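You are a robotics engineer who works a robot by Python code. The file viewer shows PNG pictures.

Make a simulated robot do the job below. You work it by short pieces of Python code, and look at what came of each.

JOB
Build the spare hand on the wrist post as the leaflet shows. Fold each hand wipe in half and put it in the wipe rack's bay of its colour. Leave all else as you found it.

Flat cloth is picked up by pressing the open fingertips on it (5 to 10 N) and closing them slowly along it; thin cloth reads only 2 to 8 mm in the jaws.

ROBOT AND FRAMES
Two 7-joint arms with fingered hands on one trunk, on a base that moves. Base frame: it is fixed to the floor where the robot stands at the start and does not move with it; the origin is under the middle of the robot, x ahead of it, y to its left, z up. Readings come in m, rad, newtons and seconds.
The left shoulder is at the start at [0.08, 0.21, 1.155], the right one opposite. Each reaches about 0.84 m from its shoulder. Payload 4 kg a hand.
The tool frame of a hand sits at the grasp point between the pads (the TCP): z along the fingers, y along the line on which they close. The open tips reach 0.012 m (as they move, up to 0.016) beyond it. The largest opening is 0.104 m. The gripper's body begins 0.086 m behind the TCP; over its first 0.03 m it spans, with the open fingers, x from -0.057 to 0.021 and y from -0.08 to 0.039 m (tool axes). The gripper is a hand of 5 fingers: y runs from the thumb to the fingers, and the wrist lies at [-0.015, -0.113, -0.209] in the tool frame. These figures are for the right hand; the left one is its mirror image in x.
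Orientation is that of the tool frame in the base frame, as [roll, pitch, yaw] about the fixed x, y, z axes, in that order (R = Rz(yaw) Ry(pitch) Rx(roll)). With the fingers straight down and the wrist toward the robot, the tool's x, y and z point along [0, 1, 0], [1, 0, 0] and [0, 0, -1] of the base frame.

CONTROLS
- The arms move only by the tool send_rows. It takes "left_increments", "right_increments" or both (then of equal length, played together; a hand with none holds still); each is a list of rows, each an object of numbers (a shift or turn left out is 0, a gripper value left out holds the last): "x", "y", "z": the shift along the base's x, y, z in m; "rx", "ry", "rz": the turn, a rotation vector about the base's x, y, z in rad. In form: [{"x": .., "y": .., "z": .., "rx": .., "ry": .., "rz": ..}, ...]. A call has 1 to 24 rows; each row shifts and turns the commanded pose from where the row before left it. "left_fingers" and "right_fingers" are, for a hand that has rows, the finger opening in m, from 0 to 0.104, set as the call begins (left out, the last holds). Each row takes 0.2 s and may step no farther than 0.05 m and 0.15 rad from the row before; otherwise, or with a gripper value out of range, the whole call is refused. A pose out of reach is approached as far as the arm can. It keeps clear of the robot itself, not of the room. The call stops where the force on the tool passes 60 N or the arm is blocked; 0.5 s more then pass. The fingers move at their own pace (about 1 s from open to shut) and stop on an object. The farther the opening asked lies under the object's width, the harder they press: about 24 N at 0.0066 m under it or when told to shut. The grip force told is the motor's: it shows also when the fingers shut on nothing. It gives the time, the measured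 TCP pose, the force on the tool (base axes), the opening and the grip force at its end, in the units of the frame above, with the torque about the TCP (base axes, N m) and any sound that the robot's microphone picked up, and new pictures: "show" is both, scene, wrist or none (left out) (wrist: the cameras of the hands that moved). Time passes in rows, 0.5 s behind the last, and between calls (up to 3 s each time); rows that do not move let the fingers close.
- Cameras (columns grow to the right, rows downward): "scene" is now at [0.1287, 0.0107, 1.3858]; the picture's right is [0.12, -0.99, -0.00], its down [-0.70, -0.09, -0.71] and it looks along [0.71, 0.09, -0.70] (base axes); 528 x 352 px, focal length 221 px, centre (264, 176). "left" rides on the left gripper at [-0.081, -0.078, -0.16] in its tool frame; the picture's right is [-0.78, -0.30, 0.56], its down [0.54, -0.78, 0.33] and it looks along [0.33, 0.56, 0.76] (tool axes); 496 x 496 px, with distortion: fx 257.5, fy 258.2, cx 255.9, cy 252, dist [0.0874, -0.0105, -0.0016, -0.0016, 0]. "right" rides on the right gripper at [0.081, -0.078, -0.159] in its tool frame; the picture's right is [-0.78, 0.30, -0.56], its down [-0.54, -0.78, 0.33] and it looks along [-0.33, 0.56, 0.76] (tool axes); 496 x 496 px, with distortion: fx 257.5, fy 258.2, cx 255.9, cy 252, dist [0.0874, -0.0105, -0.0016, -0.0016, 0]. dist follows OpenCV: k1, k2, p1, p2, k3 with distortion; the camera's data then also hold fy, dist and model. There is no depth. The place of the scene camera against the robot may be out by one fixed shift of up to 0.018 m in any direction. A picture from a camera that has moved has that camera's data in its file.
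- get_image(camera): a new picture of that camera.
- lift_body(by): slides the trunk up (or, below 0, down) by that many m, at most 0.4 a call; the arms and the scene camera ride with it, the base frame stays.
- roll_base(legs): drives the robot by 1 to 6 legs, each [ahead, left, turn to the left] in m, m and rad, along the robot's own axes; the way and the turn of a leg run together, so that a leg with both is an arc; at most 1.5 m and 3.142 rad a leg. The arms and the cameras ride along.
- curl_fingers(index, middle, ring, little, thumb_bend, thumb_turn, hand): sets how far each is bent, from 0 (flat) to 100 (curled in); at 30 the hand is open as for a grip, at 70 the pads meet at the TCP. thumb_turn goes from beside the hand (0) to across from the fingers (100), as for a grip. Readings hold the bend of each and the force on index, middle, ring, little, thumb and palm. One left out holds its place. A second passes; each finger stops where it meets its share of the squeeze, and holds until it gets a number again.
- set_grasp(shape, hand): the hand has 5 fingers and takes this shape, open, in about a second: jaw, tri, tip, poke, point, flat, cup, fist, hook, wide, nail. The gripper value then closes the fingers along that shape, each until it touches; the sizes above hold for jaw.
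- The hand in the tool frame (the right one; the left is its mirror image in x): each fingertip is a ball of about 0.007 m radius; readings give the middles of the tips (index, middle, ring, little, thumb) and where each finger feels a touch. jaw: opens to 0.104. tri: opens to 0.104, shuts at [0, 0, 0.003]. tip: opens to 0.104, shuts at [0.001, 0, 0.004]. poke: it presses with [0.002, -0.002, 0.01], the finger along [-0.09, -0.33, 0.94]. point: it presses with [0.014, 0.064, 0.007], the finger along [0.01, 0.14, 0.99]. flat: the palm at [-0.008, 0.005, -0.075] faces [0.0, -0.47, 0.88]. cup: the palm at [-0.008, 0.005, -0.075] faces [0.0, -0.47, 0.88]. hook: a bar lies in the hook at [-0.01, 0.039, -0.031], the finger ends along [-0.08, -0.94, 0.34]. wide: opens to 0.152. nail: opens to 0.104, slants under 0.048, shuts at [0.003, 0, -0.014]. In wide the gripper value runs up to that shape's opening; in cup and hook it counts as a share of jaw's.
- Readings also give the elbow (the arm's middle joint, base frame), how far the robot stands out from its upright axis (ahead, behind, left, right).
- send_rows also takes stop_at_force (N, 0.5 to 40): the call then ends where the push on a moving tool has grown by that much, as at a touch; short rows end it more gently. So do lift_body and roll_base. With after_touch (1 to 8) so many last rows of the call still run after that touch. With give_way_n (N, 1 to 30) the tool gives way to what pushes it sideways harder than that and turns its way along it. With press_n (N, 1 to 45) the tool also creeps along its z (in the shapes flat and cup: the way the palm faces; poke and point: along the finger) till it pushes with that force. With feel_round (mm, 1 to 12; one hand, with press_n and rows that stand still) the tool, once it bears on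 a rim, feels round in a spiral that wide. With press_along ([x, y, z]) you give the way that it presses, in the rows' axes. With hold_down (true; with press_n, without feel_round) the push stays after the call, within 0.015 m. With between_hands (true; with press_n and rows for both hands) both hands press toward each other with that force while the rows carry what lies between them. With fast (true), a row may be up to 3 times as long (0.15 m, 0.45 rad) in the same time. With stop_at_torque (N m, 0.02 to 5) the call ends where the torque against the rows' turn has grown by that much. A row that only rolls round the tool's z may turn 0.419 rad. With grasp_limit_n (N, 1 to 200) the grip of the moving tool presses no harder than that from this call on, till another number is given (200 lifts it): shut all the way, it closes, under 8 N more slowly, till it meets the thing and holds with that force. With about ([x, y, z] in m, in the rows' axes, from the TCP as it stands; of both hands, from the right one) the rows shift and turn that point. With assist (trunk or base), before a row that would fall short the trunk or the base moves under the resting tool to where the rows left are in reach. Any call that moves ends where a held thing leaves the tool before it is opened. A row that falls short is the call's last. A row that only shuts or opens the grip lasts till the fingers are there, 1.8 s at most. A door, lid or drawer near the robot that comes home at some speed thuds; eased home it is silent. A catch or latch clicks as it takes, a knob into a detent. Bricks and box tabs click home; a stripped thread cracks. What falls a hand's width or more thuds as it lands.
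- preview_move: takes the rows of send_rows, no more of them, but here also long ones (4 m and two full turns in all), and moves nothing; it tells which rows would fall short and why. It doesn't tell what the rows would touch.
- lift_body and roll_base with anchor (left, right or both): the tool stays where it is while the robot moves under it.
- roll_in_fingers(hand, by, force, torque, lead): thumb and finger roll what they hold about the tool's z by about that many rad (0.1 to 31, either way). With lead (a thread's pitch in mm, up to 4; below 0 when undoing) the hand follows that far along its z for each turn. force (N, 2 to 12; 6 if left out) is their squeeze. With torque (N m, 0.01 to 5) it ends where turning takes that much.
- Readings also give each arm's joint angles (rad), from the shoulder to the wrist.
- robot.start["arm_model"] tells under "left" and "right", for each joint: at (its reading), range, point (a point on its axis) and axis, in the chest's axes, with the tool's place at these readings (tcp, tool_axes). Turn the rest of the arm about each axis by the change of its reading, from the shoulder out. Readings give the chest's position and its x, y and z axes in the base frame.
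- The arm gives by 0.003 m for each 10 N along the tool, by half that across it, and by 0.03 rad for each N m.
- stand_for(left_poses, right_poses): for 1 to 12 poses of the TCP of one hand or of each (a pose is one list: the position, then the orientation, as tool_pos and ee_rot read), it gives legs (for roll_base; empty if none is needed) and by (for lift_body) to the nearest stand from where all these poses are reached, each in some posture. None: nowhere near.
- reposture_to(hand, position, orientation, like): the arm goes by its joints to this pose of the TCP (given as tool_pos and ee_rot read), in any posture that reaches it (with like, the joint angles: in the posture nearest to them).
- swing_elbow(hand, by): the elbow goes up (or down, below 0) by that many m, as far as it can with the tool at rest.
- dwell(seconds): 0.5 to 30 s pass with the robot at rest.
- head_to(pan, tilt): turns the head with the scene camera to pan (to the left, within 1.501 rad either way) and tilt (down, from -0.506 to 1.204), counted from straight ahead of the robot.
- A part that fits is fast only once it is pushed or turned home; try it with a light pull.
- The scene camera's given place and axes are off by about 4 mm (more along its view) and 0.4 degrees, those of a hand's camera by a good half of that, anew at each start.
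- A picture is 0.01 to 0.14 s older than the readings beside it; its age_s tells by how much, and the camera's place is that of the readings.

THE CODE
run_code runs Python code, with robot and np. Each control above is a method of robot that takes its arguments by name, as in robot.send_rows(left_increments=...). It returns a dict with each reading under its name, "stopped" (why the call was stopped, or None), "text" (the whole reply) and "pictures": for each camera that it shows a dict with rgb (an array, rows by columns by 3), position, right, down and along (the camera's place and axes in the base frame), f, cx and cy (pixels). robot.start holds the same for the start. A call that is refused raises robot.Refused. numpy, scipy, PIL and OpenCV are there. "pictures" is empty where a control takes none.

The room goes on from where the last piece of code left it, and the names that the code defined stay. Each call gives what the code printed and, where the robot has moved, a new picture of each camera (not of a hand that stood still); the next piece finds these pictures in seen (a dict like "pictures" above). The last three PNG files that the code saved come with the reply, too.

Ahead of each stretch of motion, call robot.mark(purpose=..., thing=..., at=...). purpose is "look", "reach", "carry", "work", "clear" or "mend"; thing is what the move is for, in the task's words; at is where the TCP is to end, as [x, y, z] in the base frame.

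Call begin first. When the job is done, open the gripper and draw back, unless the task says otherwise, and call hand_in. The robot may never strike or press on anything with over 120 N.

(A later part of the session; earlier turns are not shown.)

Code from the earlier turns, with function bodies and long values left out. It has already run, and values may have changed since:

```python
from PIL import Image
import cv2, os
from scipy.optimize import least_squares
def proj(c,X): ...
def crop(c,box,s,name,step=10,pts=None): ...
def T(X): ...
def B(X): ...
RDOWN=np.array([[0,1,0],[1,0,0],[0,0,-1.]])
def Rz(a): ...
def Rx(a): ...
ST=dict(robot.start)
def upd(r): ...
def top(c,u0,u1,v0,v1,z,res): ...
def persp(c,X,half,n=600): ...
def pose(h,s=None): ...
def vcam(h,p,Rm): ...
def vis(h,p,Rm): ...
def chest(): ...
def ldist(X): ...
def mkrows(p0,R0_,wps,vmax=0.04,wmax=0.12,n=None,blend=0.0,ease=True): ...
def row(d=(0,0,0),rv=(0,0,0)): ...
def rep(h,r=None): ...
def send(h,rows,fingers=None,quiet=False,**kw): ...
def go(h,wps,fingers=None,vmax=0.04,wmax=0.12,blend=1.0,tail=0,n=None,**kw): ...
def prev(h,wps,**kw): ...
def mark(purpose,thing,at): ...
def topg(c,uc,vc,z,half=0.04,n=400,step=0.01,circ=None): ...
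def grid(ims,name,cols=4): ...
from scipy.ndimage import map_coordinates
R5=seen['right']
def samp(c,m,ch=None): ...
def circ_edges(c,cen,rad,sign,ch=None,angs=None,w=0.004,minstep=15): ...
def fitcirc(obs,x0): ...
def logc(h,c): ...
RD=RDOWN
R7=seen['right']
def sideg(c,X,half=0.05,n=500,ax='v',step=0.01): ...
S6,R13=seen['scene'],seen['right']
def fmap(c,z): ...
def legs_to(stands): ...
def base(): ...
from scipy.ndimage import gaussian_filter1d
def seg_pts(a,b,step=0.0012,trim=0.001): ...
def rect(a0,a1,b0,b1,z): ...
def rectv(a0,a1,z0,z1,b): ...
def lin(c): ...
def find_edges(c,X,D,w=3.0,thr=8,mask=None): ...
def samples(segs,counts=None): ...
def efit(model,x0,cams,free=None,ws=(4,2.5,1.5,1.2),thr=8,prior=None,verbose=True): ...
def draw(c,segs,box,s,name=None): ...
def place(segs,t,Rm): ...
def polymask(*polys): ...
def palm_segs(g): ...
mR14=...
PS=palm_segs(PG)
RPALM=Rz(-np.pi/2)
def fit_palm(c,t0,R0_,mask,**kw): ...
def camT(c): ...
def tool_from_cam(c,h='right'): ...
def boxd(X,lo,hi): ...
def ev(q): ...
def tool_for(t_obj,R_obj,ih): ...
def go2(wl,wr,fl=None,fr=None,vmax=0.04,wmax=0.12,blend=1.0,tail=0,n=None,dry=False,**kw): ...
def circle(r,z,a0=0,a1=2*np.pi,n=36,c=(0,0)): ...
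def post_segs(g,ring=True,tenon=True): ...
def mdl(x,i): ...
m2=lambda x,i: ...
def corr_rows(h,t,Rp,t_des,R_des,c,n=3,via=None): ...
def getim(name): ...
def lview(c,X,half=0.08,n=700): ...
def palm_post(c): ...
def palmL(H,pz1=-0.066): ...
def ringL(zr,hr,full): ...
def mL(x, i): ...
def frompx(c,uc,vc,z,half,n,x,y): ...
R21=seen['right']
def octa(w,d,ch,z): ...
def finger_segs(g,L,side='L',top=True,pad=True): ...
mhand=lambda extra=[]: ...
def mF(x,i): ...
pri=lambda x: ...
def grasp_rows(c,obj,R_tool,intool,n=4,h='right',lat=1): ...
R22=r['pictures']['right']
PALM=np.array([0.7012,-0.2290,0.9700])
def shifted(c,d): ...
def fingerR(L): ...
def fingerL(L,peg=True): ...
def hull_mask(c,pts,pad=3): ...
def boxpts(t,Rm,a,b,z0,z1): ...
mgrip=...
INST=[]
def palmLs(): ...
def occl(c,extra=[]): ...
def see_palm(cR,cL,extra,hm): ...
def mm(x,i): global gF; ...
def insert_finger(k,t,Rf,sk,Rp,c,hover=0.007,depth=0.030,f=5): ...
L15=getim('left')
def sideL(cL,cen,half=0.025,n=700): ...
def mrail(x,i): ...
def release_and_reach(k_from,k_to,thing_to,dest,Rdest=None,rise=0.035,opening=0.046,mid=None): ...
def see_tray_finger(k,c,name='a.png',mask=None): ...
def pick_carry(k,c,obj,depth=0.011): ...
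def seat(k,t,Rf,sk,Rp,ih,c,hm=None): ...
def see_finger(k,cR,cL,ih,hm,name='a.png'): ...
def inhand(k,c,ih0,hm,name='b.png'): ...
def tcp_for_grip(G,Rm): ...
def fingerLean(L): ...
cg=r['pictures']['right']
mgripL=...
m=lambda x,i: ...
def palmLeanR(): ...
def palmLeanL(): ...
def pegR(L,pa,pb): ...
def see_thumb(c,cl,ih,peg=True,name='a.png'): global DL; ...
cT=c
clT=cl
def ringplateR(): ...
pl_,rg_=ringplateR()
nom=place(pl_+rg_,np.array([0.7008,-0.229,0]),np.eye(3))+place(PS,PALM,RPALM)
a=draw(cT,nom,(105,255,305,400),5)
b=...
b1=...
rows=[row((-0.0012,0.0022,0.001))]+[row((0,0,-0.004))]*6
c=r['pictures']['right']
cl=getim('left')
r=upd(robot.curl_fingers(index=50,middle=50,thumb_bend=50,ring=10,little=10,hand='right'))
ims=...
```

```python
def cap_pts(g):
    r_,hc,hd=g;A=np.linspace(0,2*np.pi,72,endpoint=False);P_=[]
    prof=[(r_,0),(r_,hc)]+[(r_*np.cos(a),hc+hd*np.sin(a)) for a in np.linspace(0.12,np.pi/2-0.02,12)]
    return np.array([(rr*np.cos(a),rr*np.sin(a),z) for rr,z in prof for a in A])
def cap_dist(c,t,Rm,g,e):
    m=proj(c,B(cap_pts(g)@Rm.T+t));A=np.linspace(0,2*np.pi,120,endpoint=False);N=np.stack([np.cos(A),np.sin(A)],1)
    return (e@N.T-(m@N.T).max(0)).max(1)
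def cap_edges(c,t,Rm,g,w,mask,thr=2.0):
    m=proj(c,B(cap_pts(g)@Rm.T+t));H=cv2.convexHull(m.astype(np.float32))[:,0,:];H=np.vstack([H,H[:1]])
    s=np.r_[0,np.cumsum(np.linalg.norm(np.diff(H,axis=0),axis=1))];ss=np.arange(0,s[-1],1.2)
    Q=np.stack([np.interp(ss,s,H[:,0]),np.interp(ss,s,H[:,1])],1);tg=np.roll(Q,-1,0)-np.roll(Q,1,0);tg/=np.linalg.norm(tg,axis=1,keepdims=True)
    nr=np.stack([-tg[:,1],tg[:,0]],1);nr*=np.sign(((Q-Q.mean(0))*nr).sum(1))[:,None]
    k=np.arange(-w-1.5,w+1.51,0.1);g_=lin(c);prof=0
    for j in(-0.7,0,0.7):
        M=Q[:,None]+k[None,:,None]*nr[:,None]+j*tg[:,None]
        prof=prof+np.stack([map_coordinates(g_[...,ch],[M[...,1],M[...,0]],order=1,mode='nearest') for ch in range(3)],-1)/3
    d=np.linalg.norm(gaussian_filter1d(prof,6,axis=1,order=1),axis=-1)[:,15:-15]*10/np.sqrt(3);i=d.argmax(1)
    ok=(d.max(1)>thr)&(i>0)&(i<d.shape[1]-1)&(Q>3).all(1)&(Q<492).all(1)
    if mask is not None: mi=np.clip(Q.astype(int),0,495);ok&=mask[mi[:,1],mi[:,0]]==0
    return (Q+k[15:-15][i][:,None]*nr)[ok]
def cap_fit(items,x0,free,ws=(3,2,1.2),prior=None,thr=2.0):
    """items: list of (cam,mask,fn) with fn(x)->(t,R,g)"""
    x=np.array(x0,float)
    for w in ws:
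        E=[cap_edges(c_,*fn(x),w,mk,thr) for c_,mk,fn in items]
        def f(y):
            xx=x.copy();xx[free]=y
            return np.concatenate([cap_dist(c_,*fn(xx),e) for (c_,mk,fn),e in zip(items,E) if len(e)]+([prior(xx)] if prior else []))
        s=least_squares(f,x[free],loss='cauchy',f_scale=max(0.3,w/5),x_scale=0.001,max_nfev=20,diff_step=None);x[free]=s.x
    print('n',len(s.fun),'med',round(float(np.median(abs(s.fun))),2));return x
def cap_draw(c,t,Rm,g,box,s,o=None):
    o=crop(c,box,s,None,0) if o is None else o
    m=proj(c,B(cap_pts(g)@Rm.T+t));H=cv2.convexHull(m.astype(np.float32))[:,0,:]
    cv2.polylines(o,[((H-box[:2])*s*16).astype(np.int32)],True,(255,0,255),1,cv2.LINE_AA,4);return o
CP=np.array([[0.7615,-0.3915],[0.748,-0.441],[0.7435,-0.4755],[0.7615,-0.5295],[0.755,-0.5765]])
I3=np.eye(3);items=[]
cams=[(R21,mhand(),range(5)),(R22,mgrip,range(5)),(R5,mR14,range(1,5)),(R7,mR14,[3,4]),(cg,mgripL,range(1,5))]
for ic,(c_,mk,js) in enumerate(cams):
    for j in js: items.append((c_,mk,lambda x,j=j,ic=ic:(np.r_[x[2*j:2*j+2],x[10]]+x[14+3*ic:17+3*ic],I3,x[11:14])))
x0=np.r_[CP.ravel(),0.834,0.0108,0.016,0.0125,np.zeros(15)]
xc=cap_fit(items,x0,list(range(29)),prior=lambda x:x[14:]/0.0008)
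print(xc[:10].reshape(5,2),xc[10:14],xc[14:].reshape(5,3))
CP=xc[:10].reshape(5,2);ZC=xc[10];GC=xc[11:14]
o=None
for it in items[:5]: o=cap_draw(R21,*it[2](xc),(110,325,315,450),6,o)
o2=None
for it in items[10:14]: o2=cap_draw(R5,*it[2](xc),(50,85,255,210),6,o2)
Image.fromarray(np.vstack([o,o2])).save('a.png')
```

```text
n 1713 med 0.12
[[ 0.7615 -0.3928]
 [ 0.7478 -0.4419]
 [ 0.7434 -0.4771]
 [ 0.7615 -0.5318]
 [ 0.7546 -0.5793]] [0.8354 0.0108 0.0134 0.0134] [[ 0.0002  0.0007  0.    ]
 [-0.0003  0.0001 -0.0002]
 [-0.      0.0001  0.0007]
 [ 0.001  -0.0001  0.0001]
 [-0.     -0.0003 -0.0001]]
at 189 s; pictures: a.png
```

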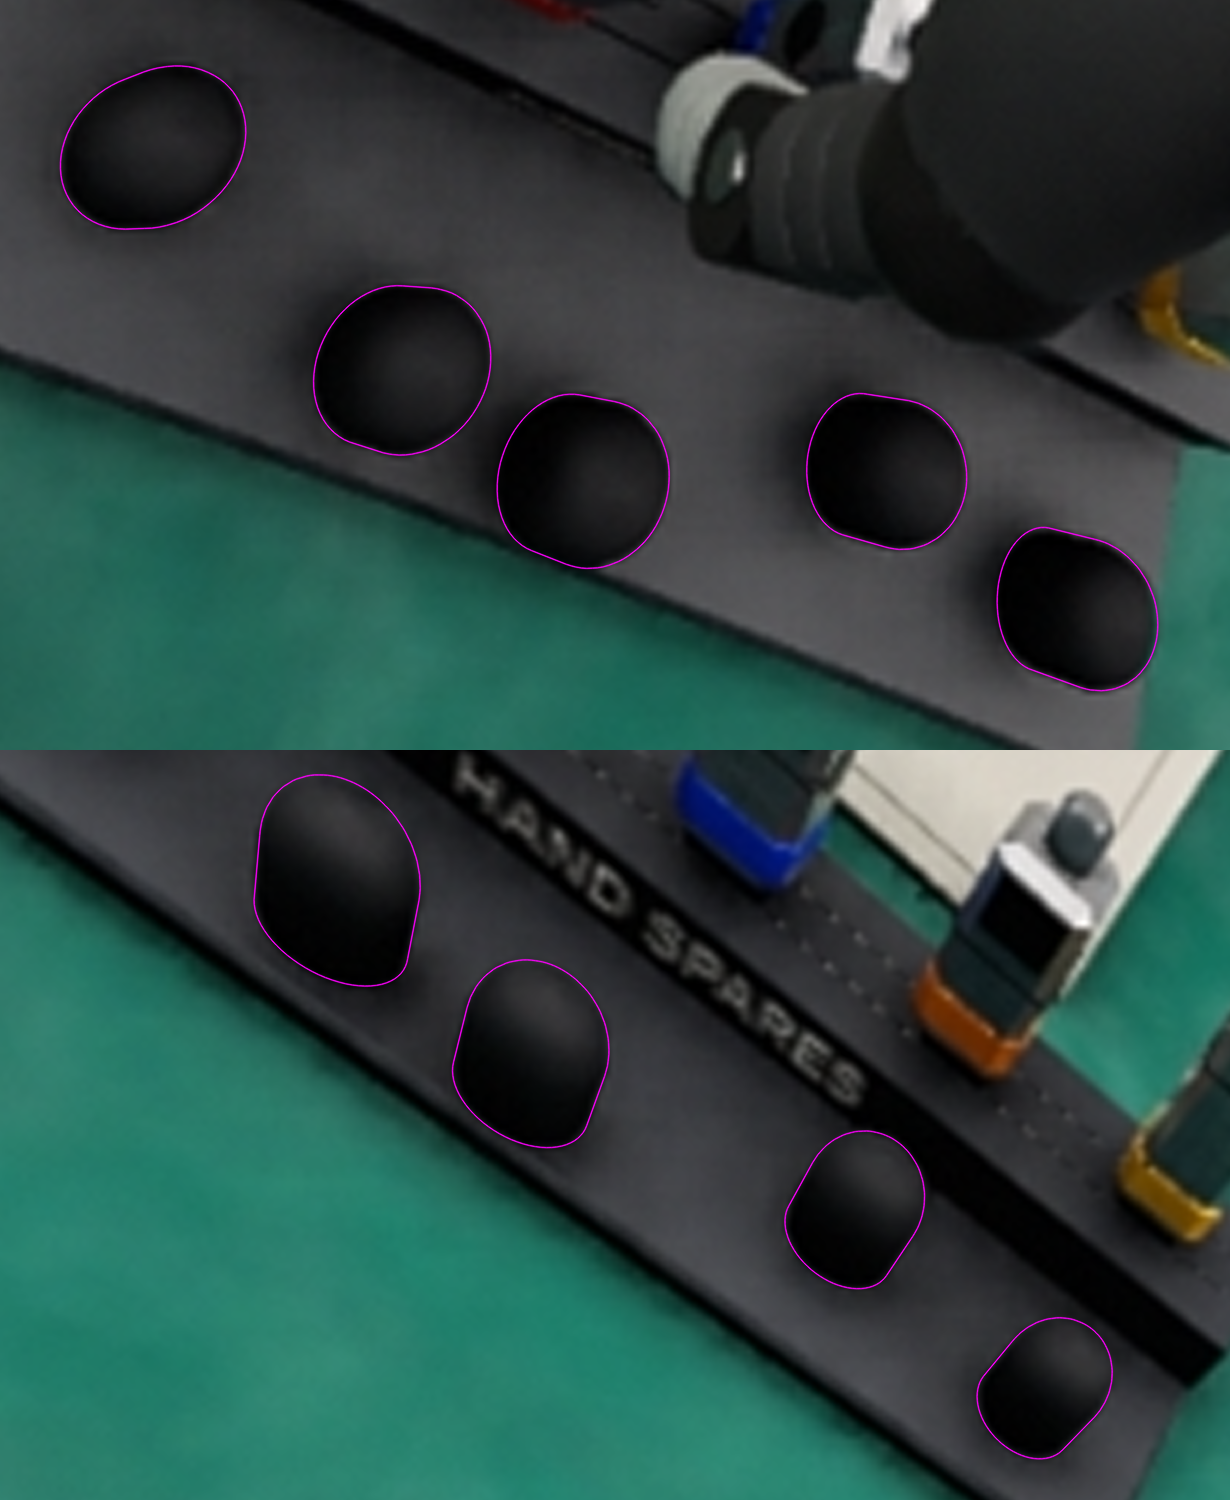

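```python
p,Rm=pose('right');j=2
w=[(p+[0,0.022,0.05],Rm),([0.703,-0.135,1.105],Rx(-0.35)@RDOWN),([0.71,-0.31,1.115],Rx(-0.1)@RDOWN),([CP[j][0],CP[j][1]+0.005,0.97],RD),([CP[j][0]+0.001,CP[j][1]+0.002,0.888],RD)]
rows=mkrows(p,Rm,w,vmax=0.04,blend=0.6)+[row()]
mark('reach','fingertip cap',[CP[j][0],CP[j][1],0.849])
r=send('right',rows);print(ST['right_fingertips'],ST['right_bend'])
```

```text
right p [ 0.7462 -0.4758  0.8859] rot [-0.004   0.0016  0.0052] F [ 0.4 -0.1  0.1] M [-0.01  0.02  0.05] w 0.0513 g 0.0 ff [0.1, 0.0, 0.0, 0.0, 0.0, 0.0] q [0.52, 0.445, -0.637, 1.194, 0.192, -0.918, 0.106]
  >> right joints allow a turn about the tool's z of: [1.745, -1.571]
[[0.0059, 0.0313, 0.0038], [-0.0111, 0.0335, 0.0037], [-0.0305, 0.0858, -0.0128], [-0.0498, 0.0719, -0.0306], [-0.0043, -0.033, 0.0033]] [50.0, 50.0, 10.0, 7.0, 51.0, 100.0]
at 193 s; pictures: scene, right
```

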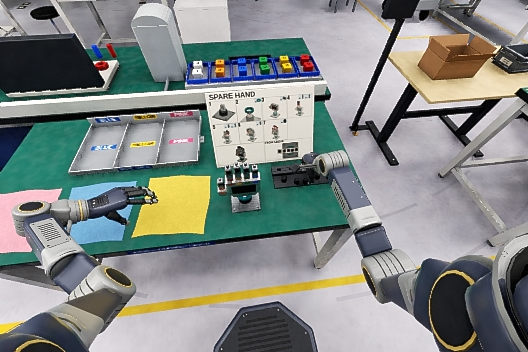

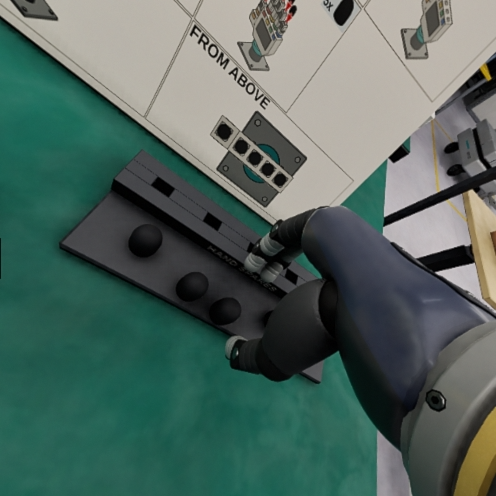

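```python
import inspect
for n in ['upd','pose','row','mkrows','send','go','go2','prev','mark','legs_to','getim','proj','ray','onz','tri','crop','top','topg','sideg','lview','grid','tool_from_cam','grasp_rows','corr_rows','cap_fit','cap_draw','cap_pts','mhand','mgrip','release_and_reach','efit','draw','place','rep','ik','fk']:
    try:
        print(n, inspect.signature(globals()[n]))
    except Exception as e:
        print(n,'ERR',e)
print(pose('right')); print(pose('left'))
print(list(ST.keys()))
cr=getim('right'); 
from PIL import Image
Image.fromarray(cr['rgb']).resize((992,992),Image.LANCZOS).save('r.png')
cs=getim('scene'); Image.fromarray(cs['rgb']).resize((1056,704),Image.LANCZOS).save('s.png')
print(CP,ZC,GC)
```

```text
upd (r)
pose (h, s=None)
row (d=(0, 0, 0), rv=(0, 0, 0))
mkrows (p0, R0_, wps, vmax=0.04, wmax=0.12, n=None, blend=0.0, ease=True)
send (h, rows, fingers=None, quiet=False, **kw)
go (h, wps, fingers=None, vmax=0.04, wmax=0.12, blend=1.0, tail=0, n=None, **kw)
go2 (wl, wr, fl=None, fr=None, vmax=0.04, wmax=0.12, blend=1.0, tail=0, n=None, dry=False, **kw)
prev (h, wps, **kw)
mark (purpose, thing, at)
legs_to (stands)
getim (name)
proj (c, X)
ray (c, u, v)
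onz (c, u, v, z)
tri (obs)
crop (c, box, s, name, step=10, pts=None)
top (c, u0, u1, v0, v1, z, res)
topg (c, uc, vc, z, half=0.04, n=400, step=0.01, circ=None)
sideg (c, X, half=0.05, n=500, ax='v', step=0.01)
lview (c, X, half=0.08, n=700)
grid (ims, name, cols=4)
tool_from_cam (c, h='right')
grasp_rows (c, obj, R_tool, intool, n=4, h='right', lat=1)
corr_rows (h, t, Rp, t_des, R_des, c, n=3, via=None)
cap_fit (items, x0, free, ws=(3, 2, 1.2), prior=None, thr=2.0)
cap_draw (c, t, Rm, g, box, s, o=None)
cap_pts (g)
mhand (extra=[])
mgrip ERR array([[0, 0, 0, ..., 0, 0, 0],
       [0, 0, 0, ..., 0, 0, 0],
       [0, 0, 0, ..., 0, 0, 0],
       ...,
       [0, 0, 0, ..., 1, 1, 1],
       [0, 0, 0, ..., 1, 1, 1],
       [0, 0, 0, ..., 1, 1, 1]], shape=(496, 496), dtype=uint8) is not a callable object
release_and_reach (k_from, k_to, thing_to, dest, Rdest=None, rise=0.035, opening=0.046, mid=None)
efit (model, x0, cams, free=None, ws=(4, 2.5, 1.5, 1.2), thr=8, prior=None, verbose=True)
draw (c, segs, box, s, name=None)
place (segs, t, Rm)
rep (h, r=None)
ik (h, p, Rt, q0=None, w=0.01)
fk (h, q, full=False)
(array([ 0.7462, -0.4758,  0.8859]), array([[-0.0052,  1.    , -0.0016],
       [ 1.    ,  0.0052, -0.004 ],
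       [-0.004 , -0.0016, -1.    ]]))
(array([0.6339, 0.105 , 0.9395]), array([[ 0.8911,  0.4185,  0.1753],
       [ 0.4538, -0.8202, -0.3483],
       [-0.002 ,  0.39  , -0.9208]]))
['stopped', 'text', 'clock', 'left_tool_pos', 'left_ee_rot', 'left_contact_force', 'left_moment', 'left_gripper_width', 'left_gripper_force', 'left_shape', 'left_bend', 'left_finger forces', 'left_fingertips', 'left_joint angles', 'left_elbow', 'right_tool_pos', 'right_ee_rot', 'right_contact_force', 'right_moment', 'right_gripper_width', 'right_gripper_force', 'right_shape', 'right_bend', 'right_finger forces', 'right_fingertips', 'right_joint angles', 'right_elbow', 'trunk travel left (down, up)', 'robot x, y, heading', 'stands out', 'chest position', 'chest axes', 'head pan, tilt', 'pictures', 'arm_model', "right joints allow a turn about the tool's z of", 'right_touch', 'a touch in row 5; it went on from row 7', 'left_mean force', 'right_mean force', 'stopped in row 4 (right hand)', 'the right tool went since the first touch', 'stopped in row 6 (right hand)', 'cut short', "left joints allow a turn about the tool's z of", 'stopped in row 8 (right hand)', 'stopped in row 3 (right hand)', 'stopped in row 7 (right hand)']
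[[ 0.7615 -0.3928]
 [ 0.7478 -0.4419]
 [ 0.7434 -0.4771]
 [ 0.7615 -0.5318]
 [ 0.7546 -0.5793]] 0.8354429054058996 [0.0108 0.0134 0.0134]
at 193 s; pictures: r.png, s.png
```

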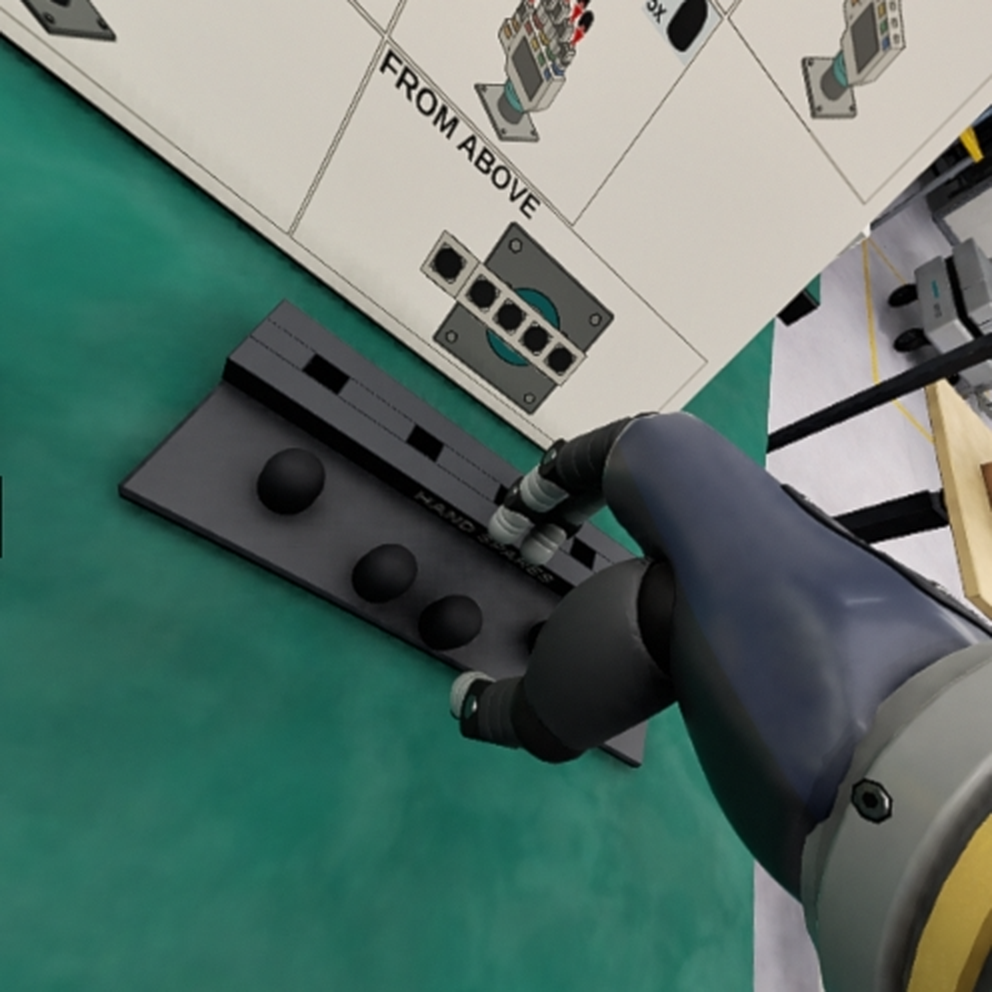

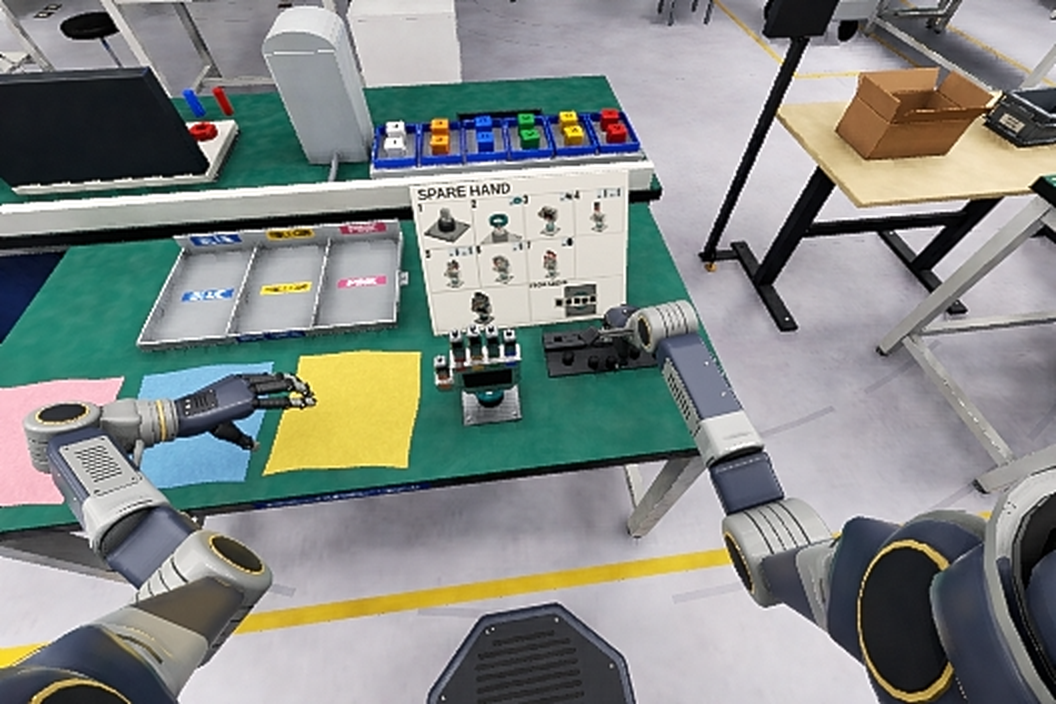

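```python
mh=mhand()
ims=[]
for i in range(3):
    x=cap_fit([(cr,mh,lambda x:(x[:3],np.eye(3),GC))],[CP[i][0],CP[i][1],ZC],[0,1])
    print(i,x, x[:2]-CP[i])
    m=proj(cr,B(x+[0,0,0.012])).ravel().astype(int)
    ims.append(cap_draw(cr,x,np.eye(3),GC,(m[0]-30,m[1]-30,m[0]+30,m[1]+30),7))
    if i==2: xcap=x
grid(ims,'a.png',3)
print(tool_from_cam(cr)); print(ST['right_fingertips'])
```

```text
n 89 med 0.1
0 [ 0.7632 -0.3915  0.8354] [0.0017 0.0014]
n 82 med 0.1
1 [ 0.7495 -0.4404  0.8354] [0.0017 0.0015]
n 80 med 0.1
2 [ 0.745  -0.4754  0.8354] [0.0016 0.0017]
(array([ 0.7469, -0.4748,  0.8853]), array([[-0.0035,  1.    , -0.0034],
       [ 1.    ,  0.0035, -0.0028],
       [-0.0028, -0.0035, -1.    ]]))
[[0.0059, 0.0313, 0.0038], [-0.0111, 0.0335, 0.0037], [-0.0305, 0.0858, -0.0128], [-0.0498, 0.0719, -0.0306], [-0.0043, -0.033, 0.0033]]
at 193 s; pictures: a.png
```

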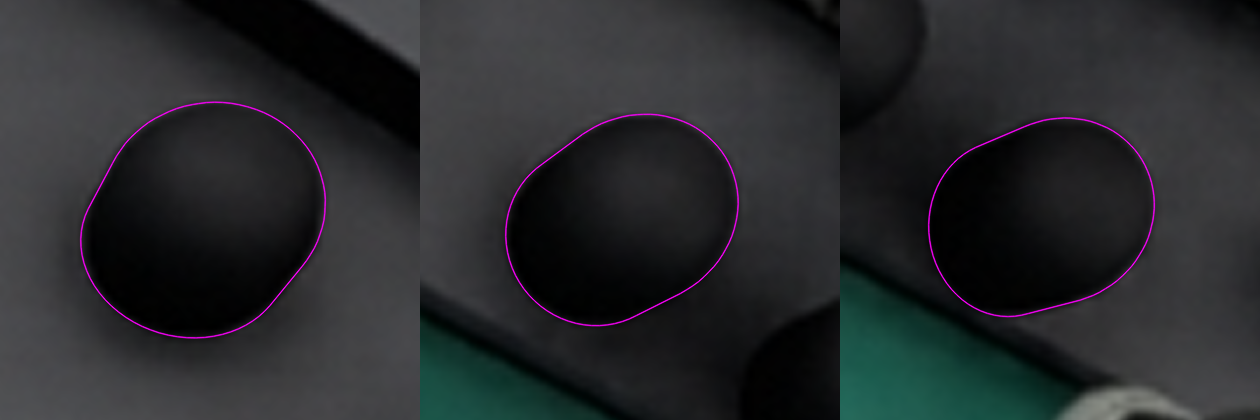

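```python
a=topg(cr,0.78,-0.44,0.851,0.08,800,0.01); b=topg(cr,0.78,-0.44,0.8354,0.08,800,0.01)
grid([a,b],'a.png',2)
```

```text
at 193 s; pictures: a.png
```

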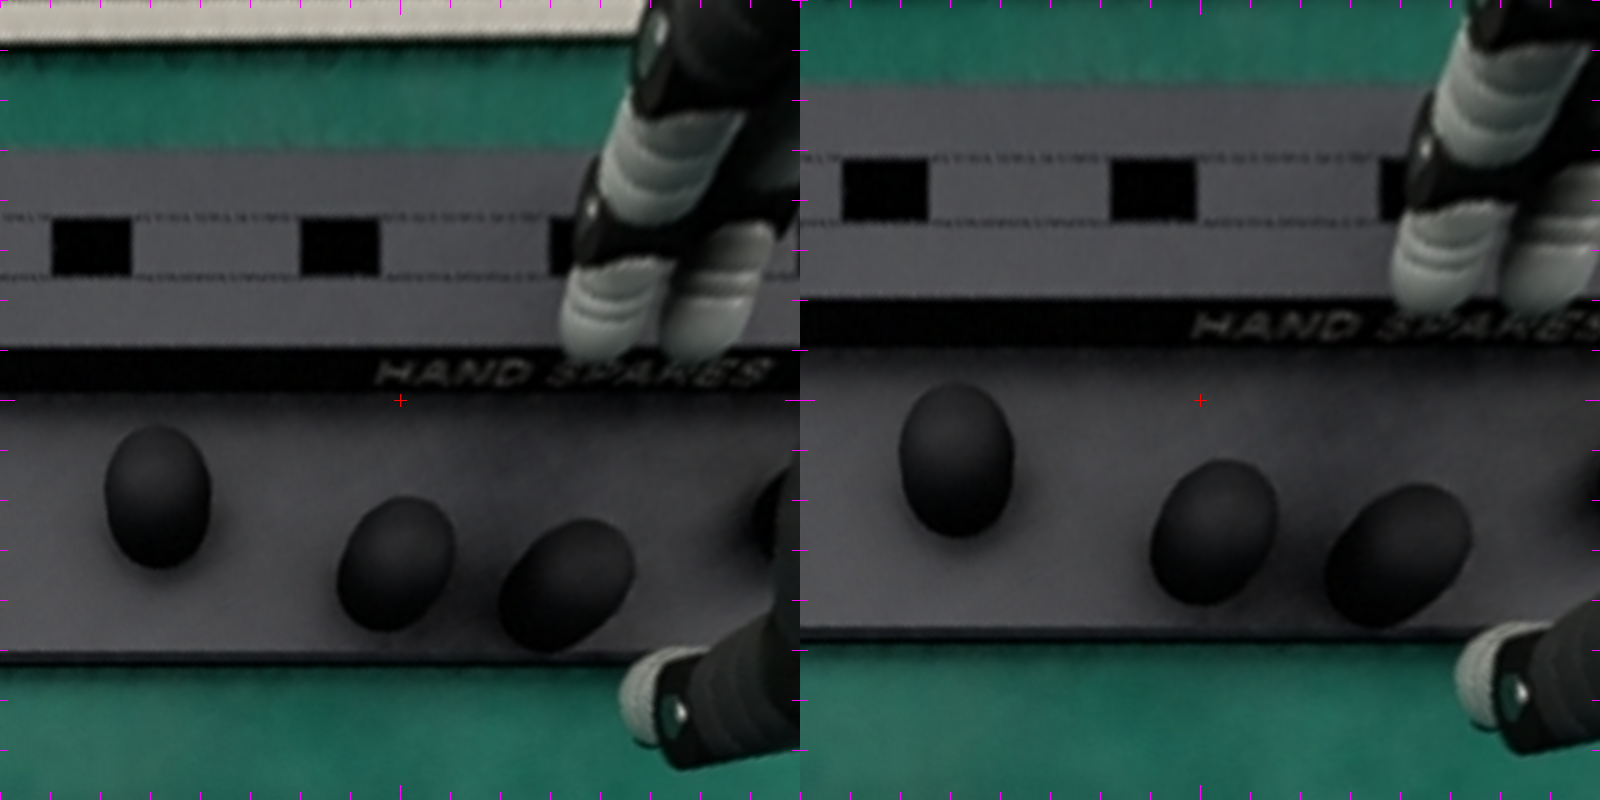

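```python
p,Rm=tool_from_cam(cr)
pd=np.array([xcap[0]+0.0008,xcap[1]+0.0025,0.8493])
mark('reach','fingertip cap',pd)
rows=mkrows(p,Rm,[([pd[0],pd[1],p[2]-0.010],RD)],n=1,ease=False)+[row((0,0,-(p[2]-0.010-pd[2])*k)) for k in (0.5,0.32,0.18)]
r=send('right',rows)
r=upd(robot.curl_fingers(index=72,middle=72,thumb_bend=72,hand='right')); rep('right',r)
print(ST['right_bend'],ST['right_fingertips'],ST.get('right_touch'))
c1=getim('right')
grid([crop(c1,(190,230,330,370),6,None,0)],'a.png',1)
```

```text
right p [ 0.7429 -0.4722  0.8527] rot [-0.005  -0.0076 -0.0008] F [-2.   1.9  4.8] M [-0.06 -0.22  0.05] w 0.0513 g 2.2 ff [0.0, 4.8, 0.0, 0.0, 0.0, 0.0] q [0.497, 0.429, -0.634, 1.096, 0.173, -0.801, 0.124]
  >> right_touch: [-, [-0.0116, 0.0474, 0.0], -, -, -]
  >> right joints allow a turn about the tool's z of: [1.745, -1.396]
right p [ 0.7428 -0.4725  0.8523] rot [-0.005  -0.0076 -0.0008] F [0.5 0.1 4.2] M [-0.01 -0.08  0.02] w 0.0114 g 6.2 ff [2.6, 5.2, 0.0, 0.1, 3.5, 0.1] q [0.497, 0.428, -0.634, 1.096, 0.171, -0.801, 0.124]
  >> right_touch: [[0.0023, 0.0164, 0.0064], [-0.0082, 0.022, 0.0133], -, -, [-0.0001, -0.0001, 0.003]]
[58.0, 55.0, 10.0, 7.0, 72.0, 100.0] [[0.007, 0.02, 0.0061], [-0.0106, 0.0241, 0.0065], [-0.0305, 0.0858, -0.0128], [-0.0498, 0.0719, -0.0306], [0.0033, -0.0056, 0.0023]] [[0.0023, 0.0164, 0.0064], [-0.0082, 0.022, 0.0133], None, None, [-0.0001, -0.0001, 0.003]]
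at 196 s; pictures: scene, right, a.png
```

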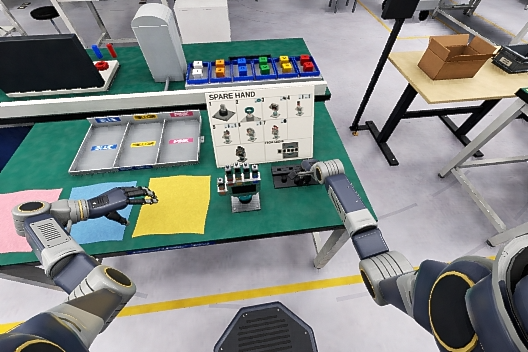

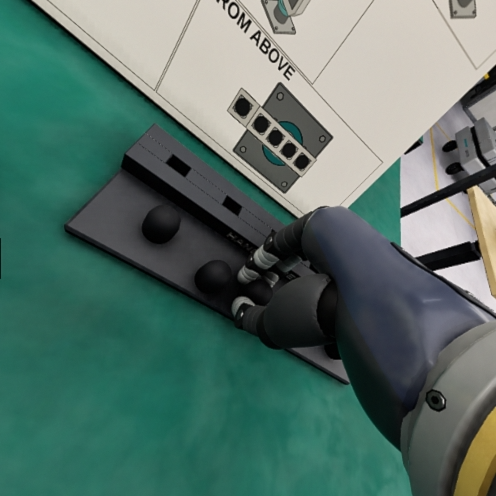

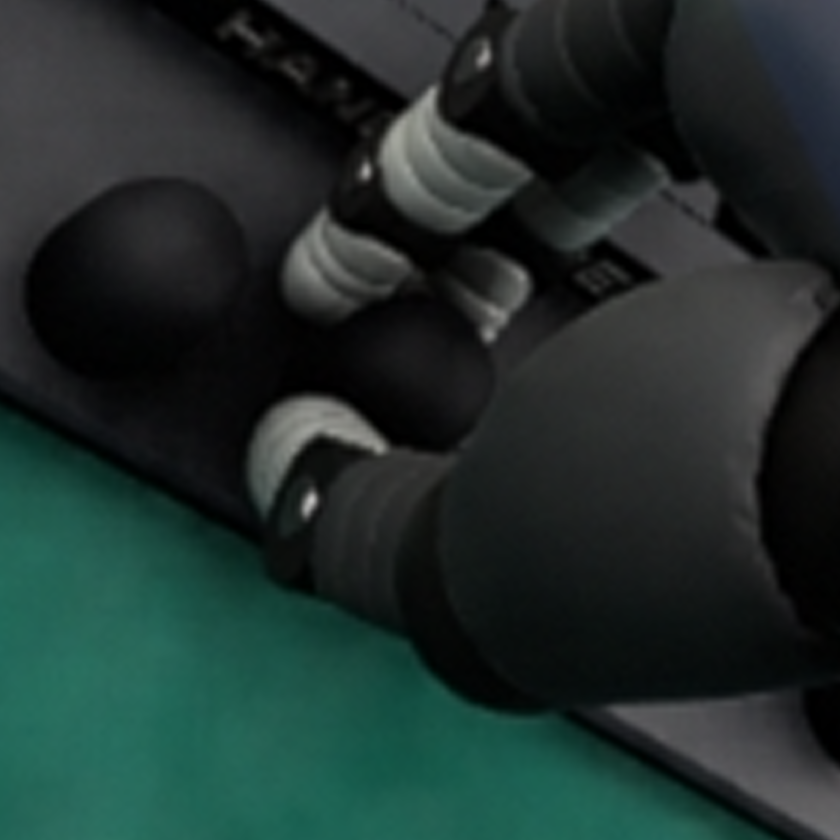

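```python
p,Rm=tool_from_cam(c1);print(p)
def gam(im,g=0.5): return (255*(im/255.)**g).astype(np.uint8)
t=p+Rm@np.array([-0.006,0.0095,0]);t[2]=0.8354
box=(190,235,310,335)
o=gam(crop(c1,box,8,None,0),0.45)
o2=cap_draw(c1,t,np.eye(3),GC,box,8,o.copy())
x1=cap_fit([(c1,None,lambda x:(x[:3],np.eye(3),GC))],[CP[1][0],CP[1][1],ZC],[0,1]);print(x1)
x0=cap_fit([(c1,None,lambda x:(x[:3],np.eye(3),GC))],[CP[0][0],CP[0][1],ZC],[0,1]);print(x0)
o2=cap_draw(c1,x1,np.eye(3),GC,box,8,o2)
grid([o,o2],'a.png',2)
# triangulate cap 0 and 1 from both pictures
for i in (0,1):
    x=cap_fit([(cr,mh,lambda x:(x[:3],np.eye(3),GC)),(c1,None,lambda x:(x[:3],np.eye(3),GC))],[CP[i][0],CP[i][1],ZC],[0,1,2]);print(x)
```

```text
[ 0.7434 -0.473   0.852 ]
n 69 med 0.1
[ 0.7471 -0.4411  0.8354]
n 98 med 0.11
[ 0.7608 -0.3923  0.8354]
n 134 med 0.19
[ 0.7612 -0.3922  0.8348]
n 120 med 0.56
[ 0.7521 -0.4425  0.8275]
at 196 s; pictures: a.png
```

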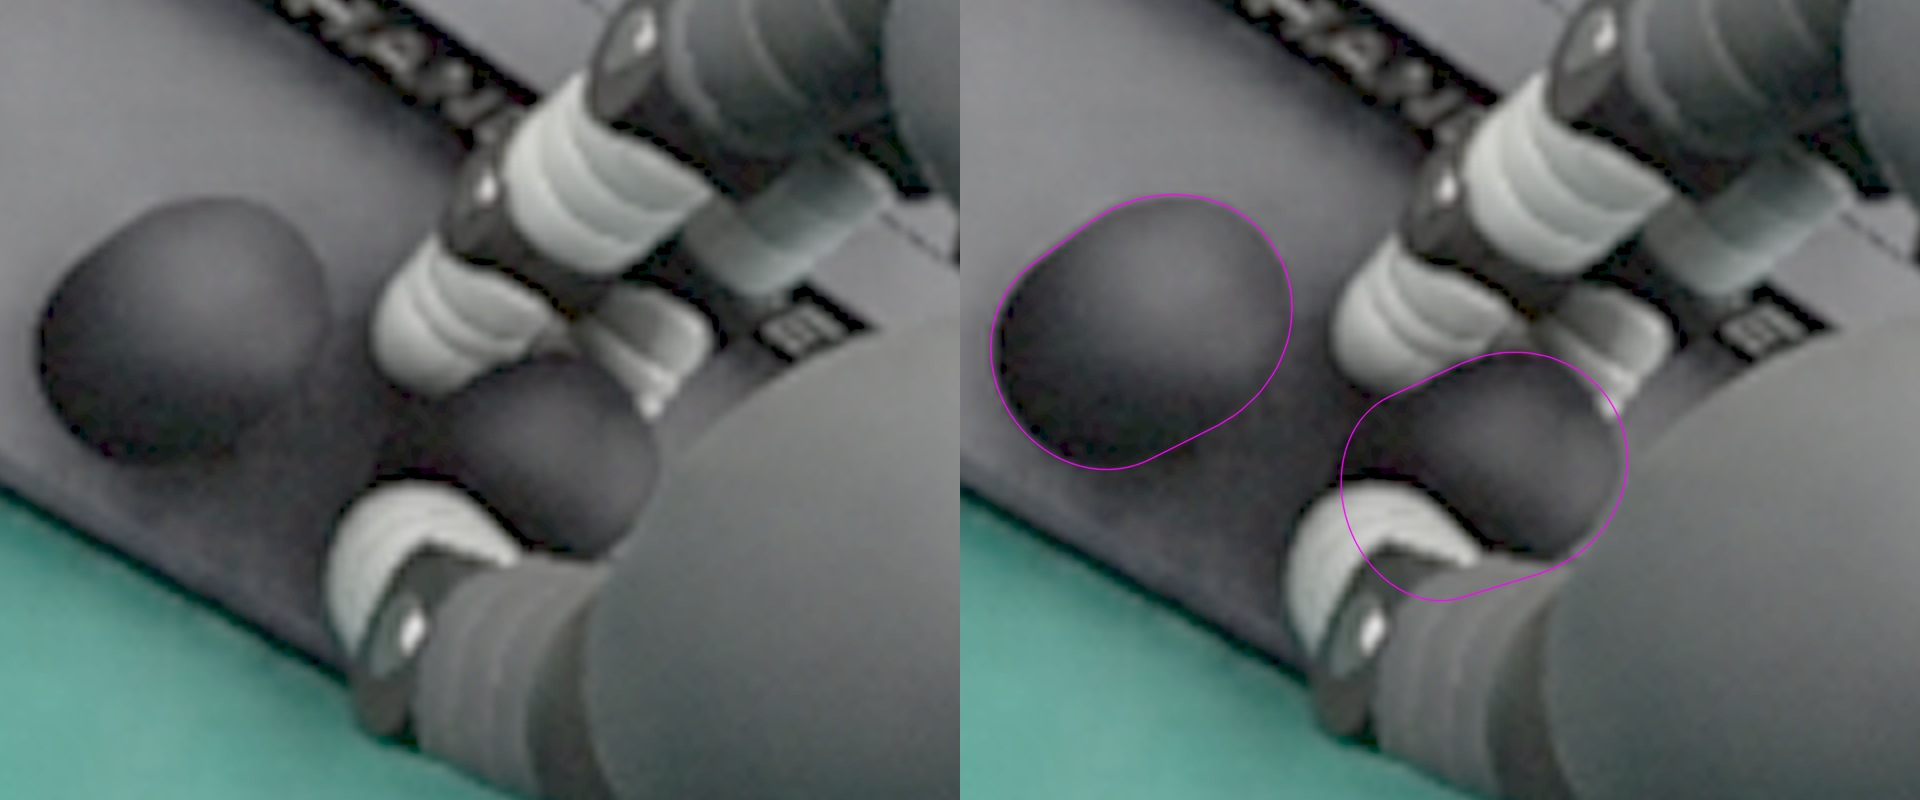

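```python
mark('carry','fingertip cap',[0.701,-0.150,0.99])
r=send('right',[row((0,0,0.004)),row((0,0,0.006)),row((0,0,0.012)),row((0,0,0.02))],show='wrist')
print(ST['right_bend'],ST['right_fingertips'],ST.get('right_touch'))
c1=r['pictures']['right']
box=(190,235,310,335)
o=gam(crop(c1,box,8,None,0),0.6)
grid([o],'a.png',1)
```

```text
right p [ 0.7437 -0.474   0.8923] rot [-0.004  -0.0026 -0.0038] F [-0.2  0.1 -0.4] M [0.02 0.04 0.05] w 0.0103 g 6.3 ff [3.6, 2.6, 0.0, 0.1, 5.6, 0.0] q [0.513, 0.431, -0.62, 1.229, 0.173, -0.941, 0.117]
  >> right_touch: [[0.0034, 0.0166, 0.0062], [-0.0106, 0.0215, 0.0083], -, -, [-0.0001, 0.0016, 0.0023]]
  >> right joints allow a turn about the tool's z of: [1.92, -1.571]
[57.0, 53.0, 10.0, 7.0, 72.0, 100.0] [[0.0065, 0.0212, 0.0061], [-0.0121, 0.0247, 0.0087], [-0.0305, 0.0858, -0.0128], [-0.0498, 0.0719, -0.0306], [0.0016, -0.0028, 0.0001]] [[0.0034, 0.0166, 0.0062], [-0.0106, 0.0215, 0.0083], None, None, [-0.0001, 0.0016, 0.0023]]
at 198 s; pictures: scene, right, a.png
```

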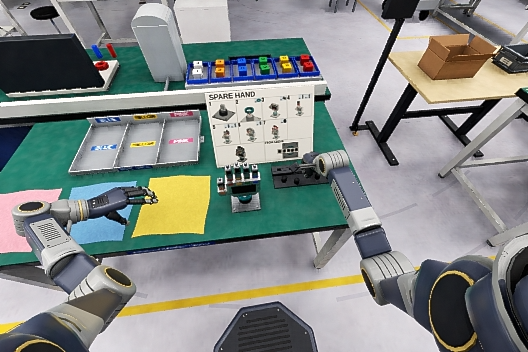

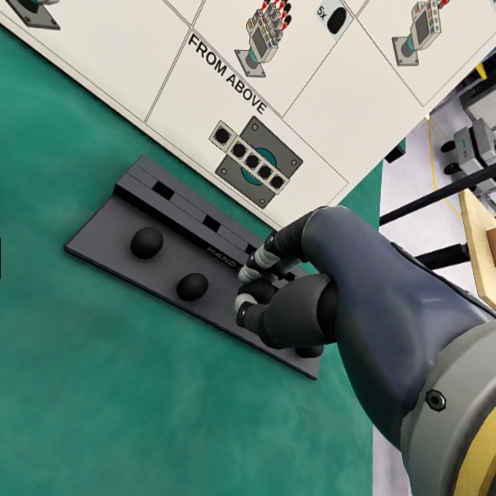

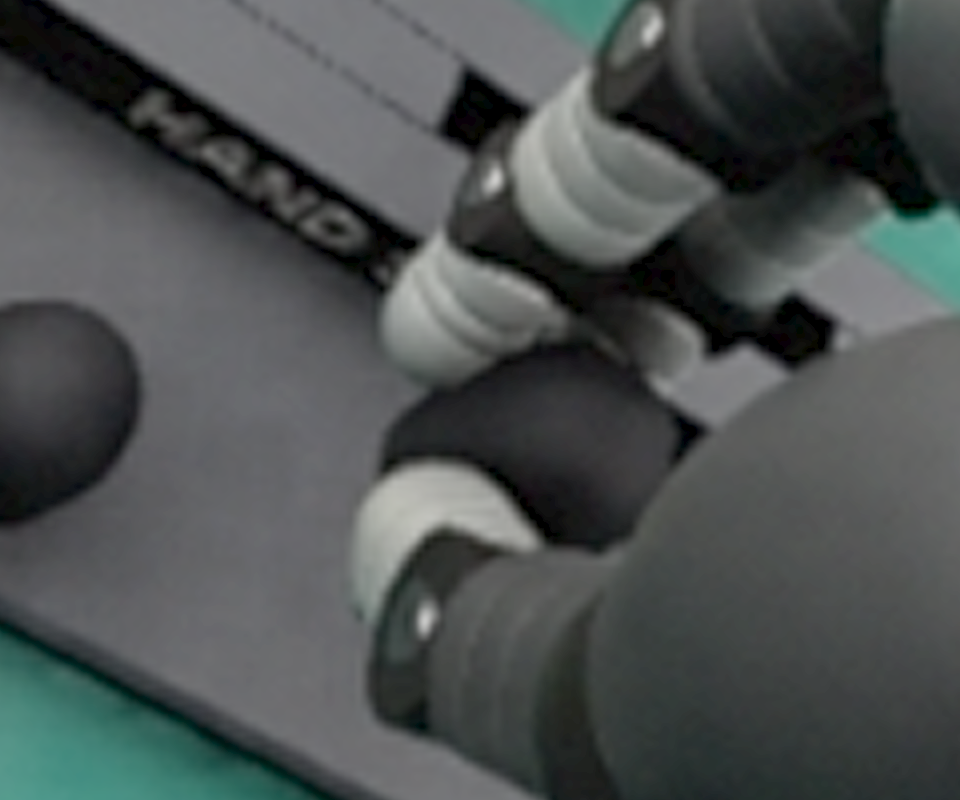

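```python
from scipy.optimize import least_squares
def touch_centre(rad=0.0108):
    tc=[t for t in ST['right_touch'] if t is not None]; P_=np.array(tc)[:,:2]
    return least_squares(lambda x:np.linalg.norm(P_-x,axis=1)-rad,P_.mean(0)).x
cc=touch_centre();print(cc)
R45=Rz(0.45)@RD
PEG={'thumb':np.array([0.7005,-0.1525,0.976])}
intool=np.array([cc[0],cc[1],0.015])
ph=PEG['thumb']+[0,0,0.027]-R45@intool
mark('carry','fingertip cap',PEG['thumb']-R45@intool)
w=[([0.735,-0.44,1.02],Rz(0.1)@RD),([0.715,-0.33,1.105],Rz(0.25)@RD),([ph[0],ph[1]+0.0,1.105],R45),(ph+[0,0,0.03],R45),(ph,R45)]
prev('right',w)
print(ph)
```

```text
[-0.0059  0.0112]
15 rows: every row is in reach
right fingertips at the last pose, as now bent (base frame): [[0.717, -0.021, 1.013], [0.73, -0.033, 1.01], [0.791, -0.014, 1.032], [0.791, -0.037, 1.05], [0.699, -0.038, 1.018]]
[ 0.6878 -0.1521  1.018 ]
at 198 s; pictures: scene
```

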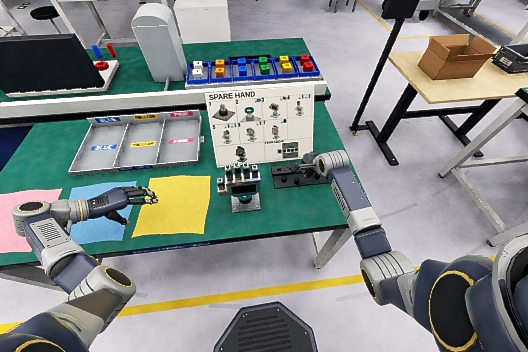

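```python
r=go('right',w,tail=1,show='wrist')
print(ST['right_bend'],ST['right_fingertips'],ST.get('right_touch'))
c2=r['pictures']['right'];cl=getim('left')
a=lview(cl,[0.70,-0.16,1.0],0.06,800)
b=gam(persp(c2,B([0.70,-0.153,1.0]),0.05,800),0.7)
grid([gam(a,0.7),b],'a.png',2)
```

```text
right p [ 0.6859 -0.1507  1.0196] rot [0.0049 0.0059 0.4522] F [-0.9 -0.5 -0.3] M [-0.01 -0.01 -0.04] w 0.0098 g 6.2 ff [3.6, 3.0, 0.0, 0.1, 5.4, 0.0] q [-0.103, 0.742, -0.784, 1.332, 0.234, -1.285, 0.476]
  >> right_touch: [[0.0022, 0.0179, 0.0053], [-0.0094, 0.0209, 0.0077], -, -, [0.0, 0.0015, 0.0014]]
  >> right joints allow a turn about the tool's z of: [1.745, -1.745]
[57.0, 53.0, 10.0, 7.0, 72.0, 100.0] [[0.0065, 0.0212, 0.0061], [-0.0121, 0.0247, 0.0087], [-0.0305, 0.0858, -0.0128], [-0.0498, 0.0719, -0.0306], [0.0021, -0.0035, 0.0002]] [[0.0022, 0.0179, 0.0053], [-0.0094, 0.0209, 0.0077], None, None, [0.0, 0.0015, 0.0014]]
at 202 s; pictures: scene, right, a.png
```

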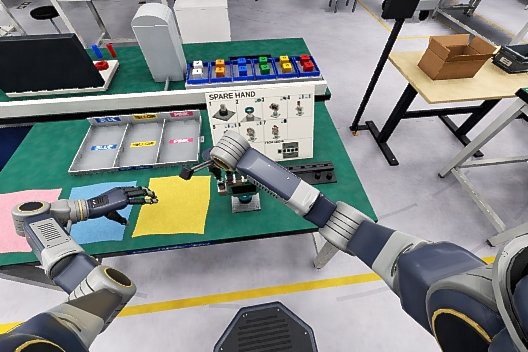

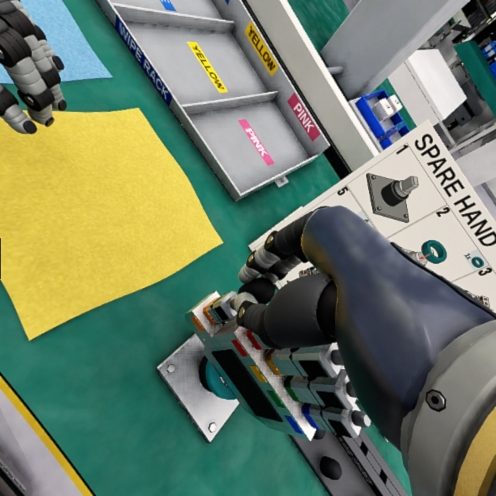

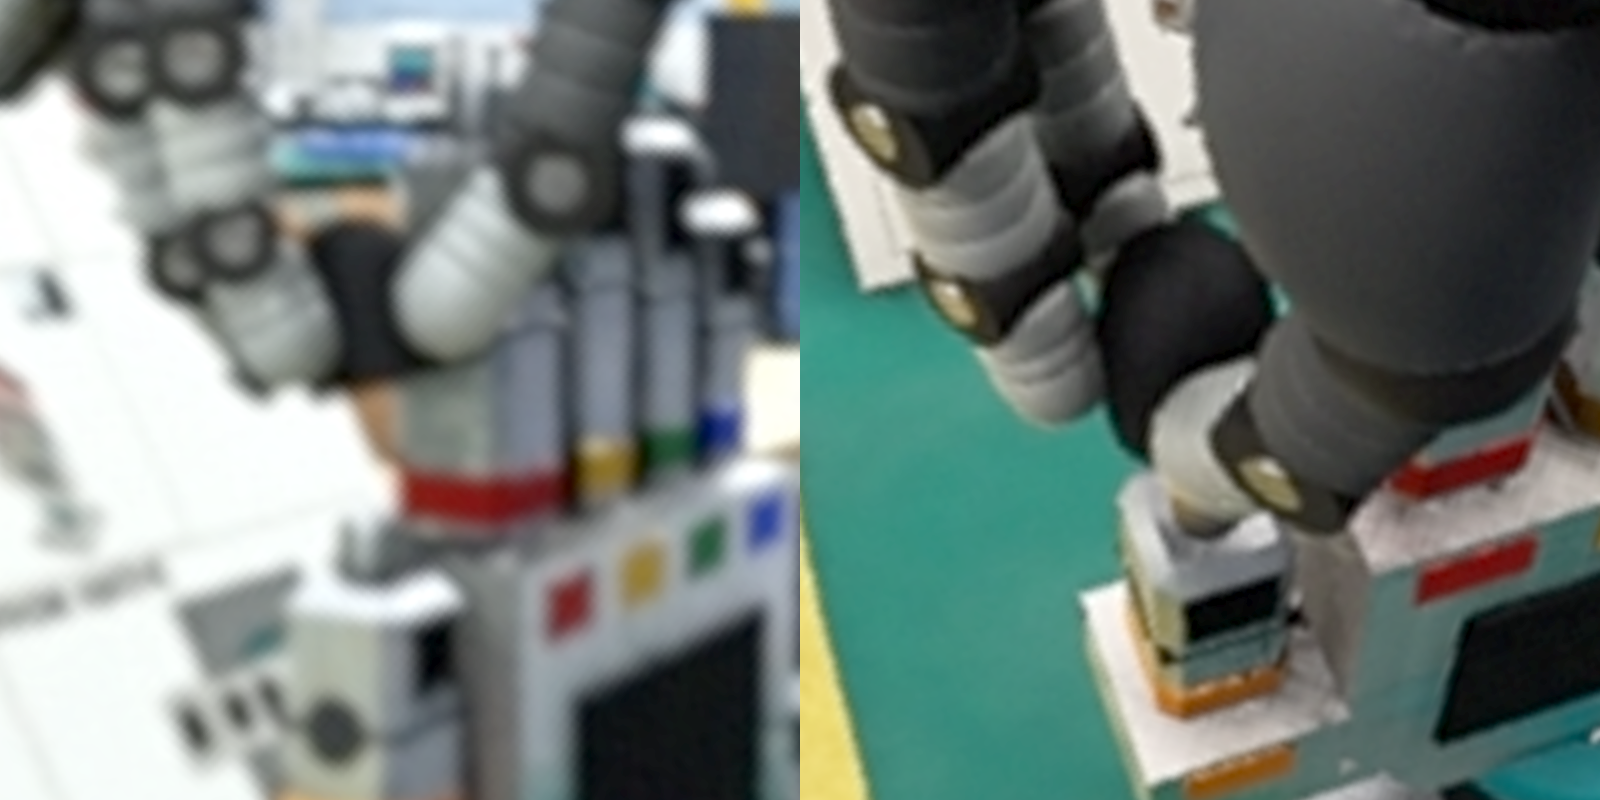

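```python
m=proj(cl,B([0.70,-0.153,0.995])).ravel();print(m)
bl=(int(m[0])-30,int(m[1])-30,int(m[0])+30,int(m[1])+30)
m=proj(c2,B([0.70,-0.153,0.995])).ravel();print(m)
br=(int(m[0])-50,int(m[1])-50,int(m[0])+50,int(m[1])+50)
grid([gam(crop(cl,bl,15,None,10),0.7),gam(crop(c2,br,9,None,10),0.7)],'a.png',2)
print(T(cl['position']),T(c2['position']))
```

```text
[255.6159 115.6666]
[246.1683 298.2907]
[0.5018 0.1893 1.0543] [ 0.5821 -0.1134  1.1811]
at 202 s; pictures: a.png
```

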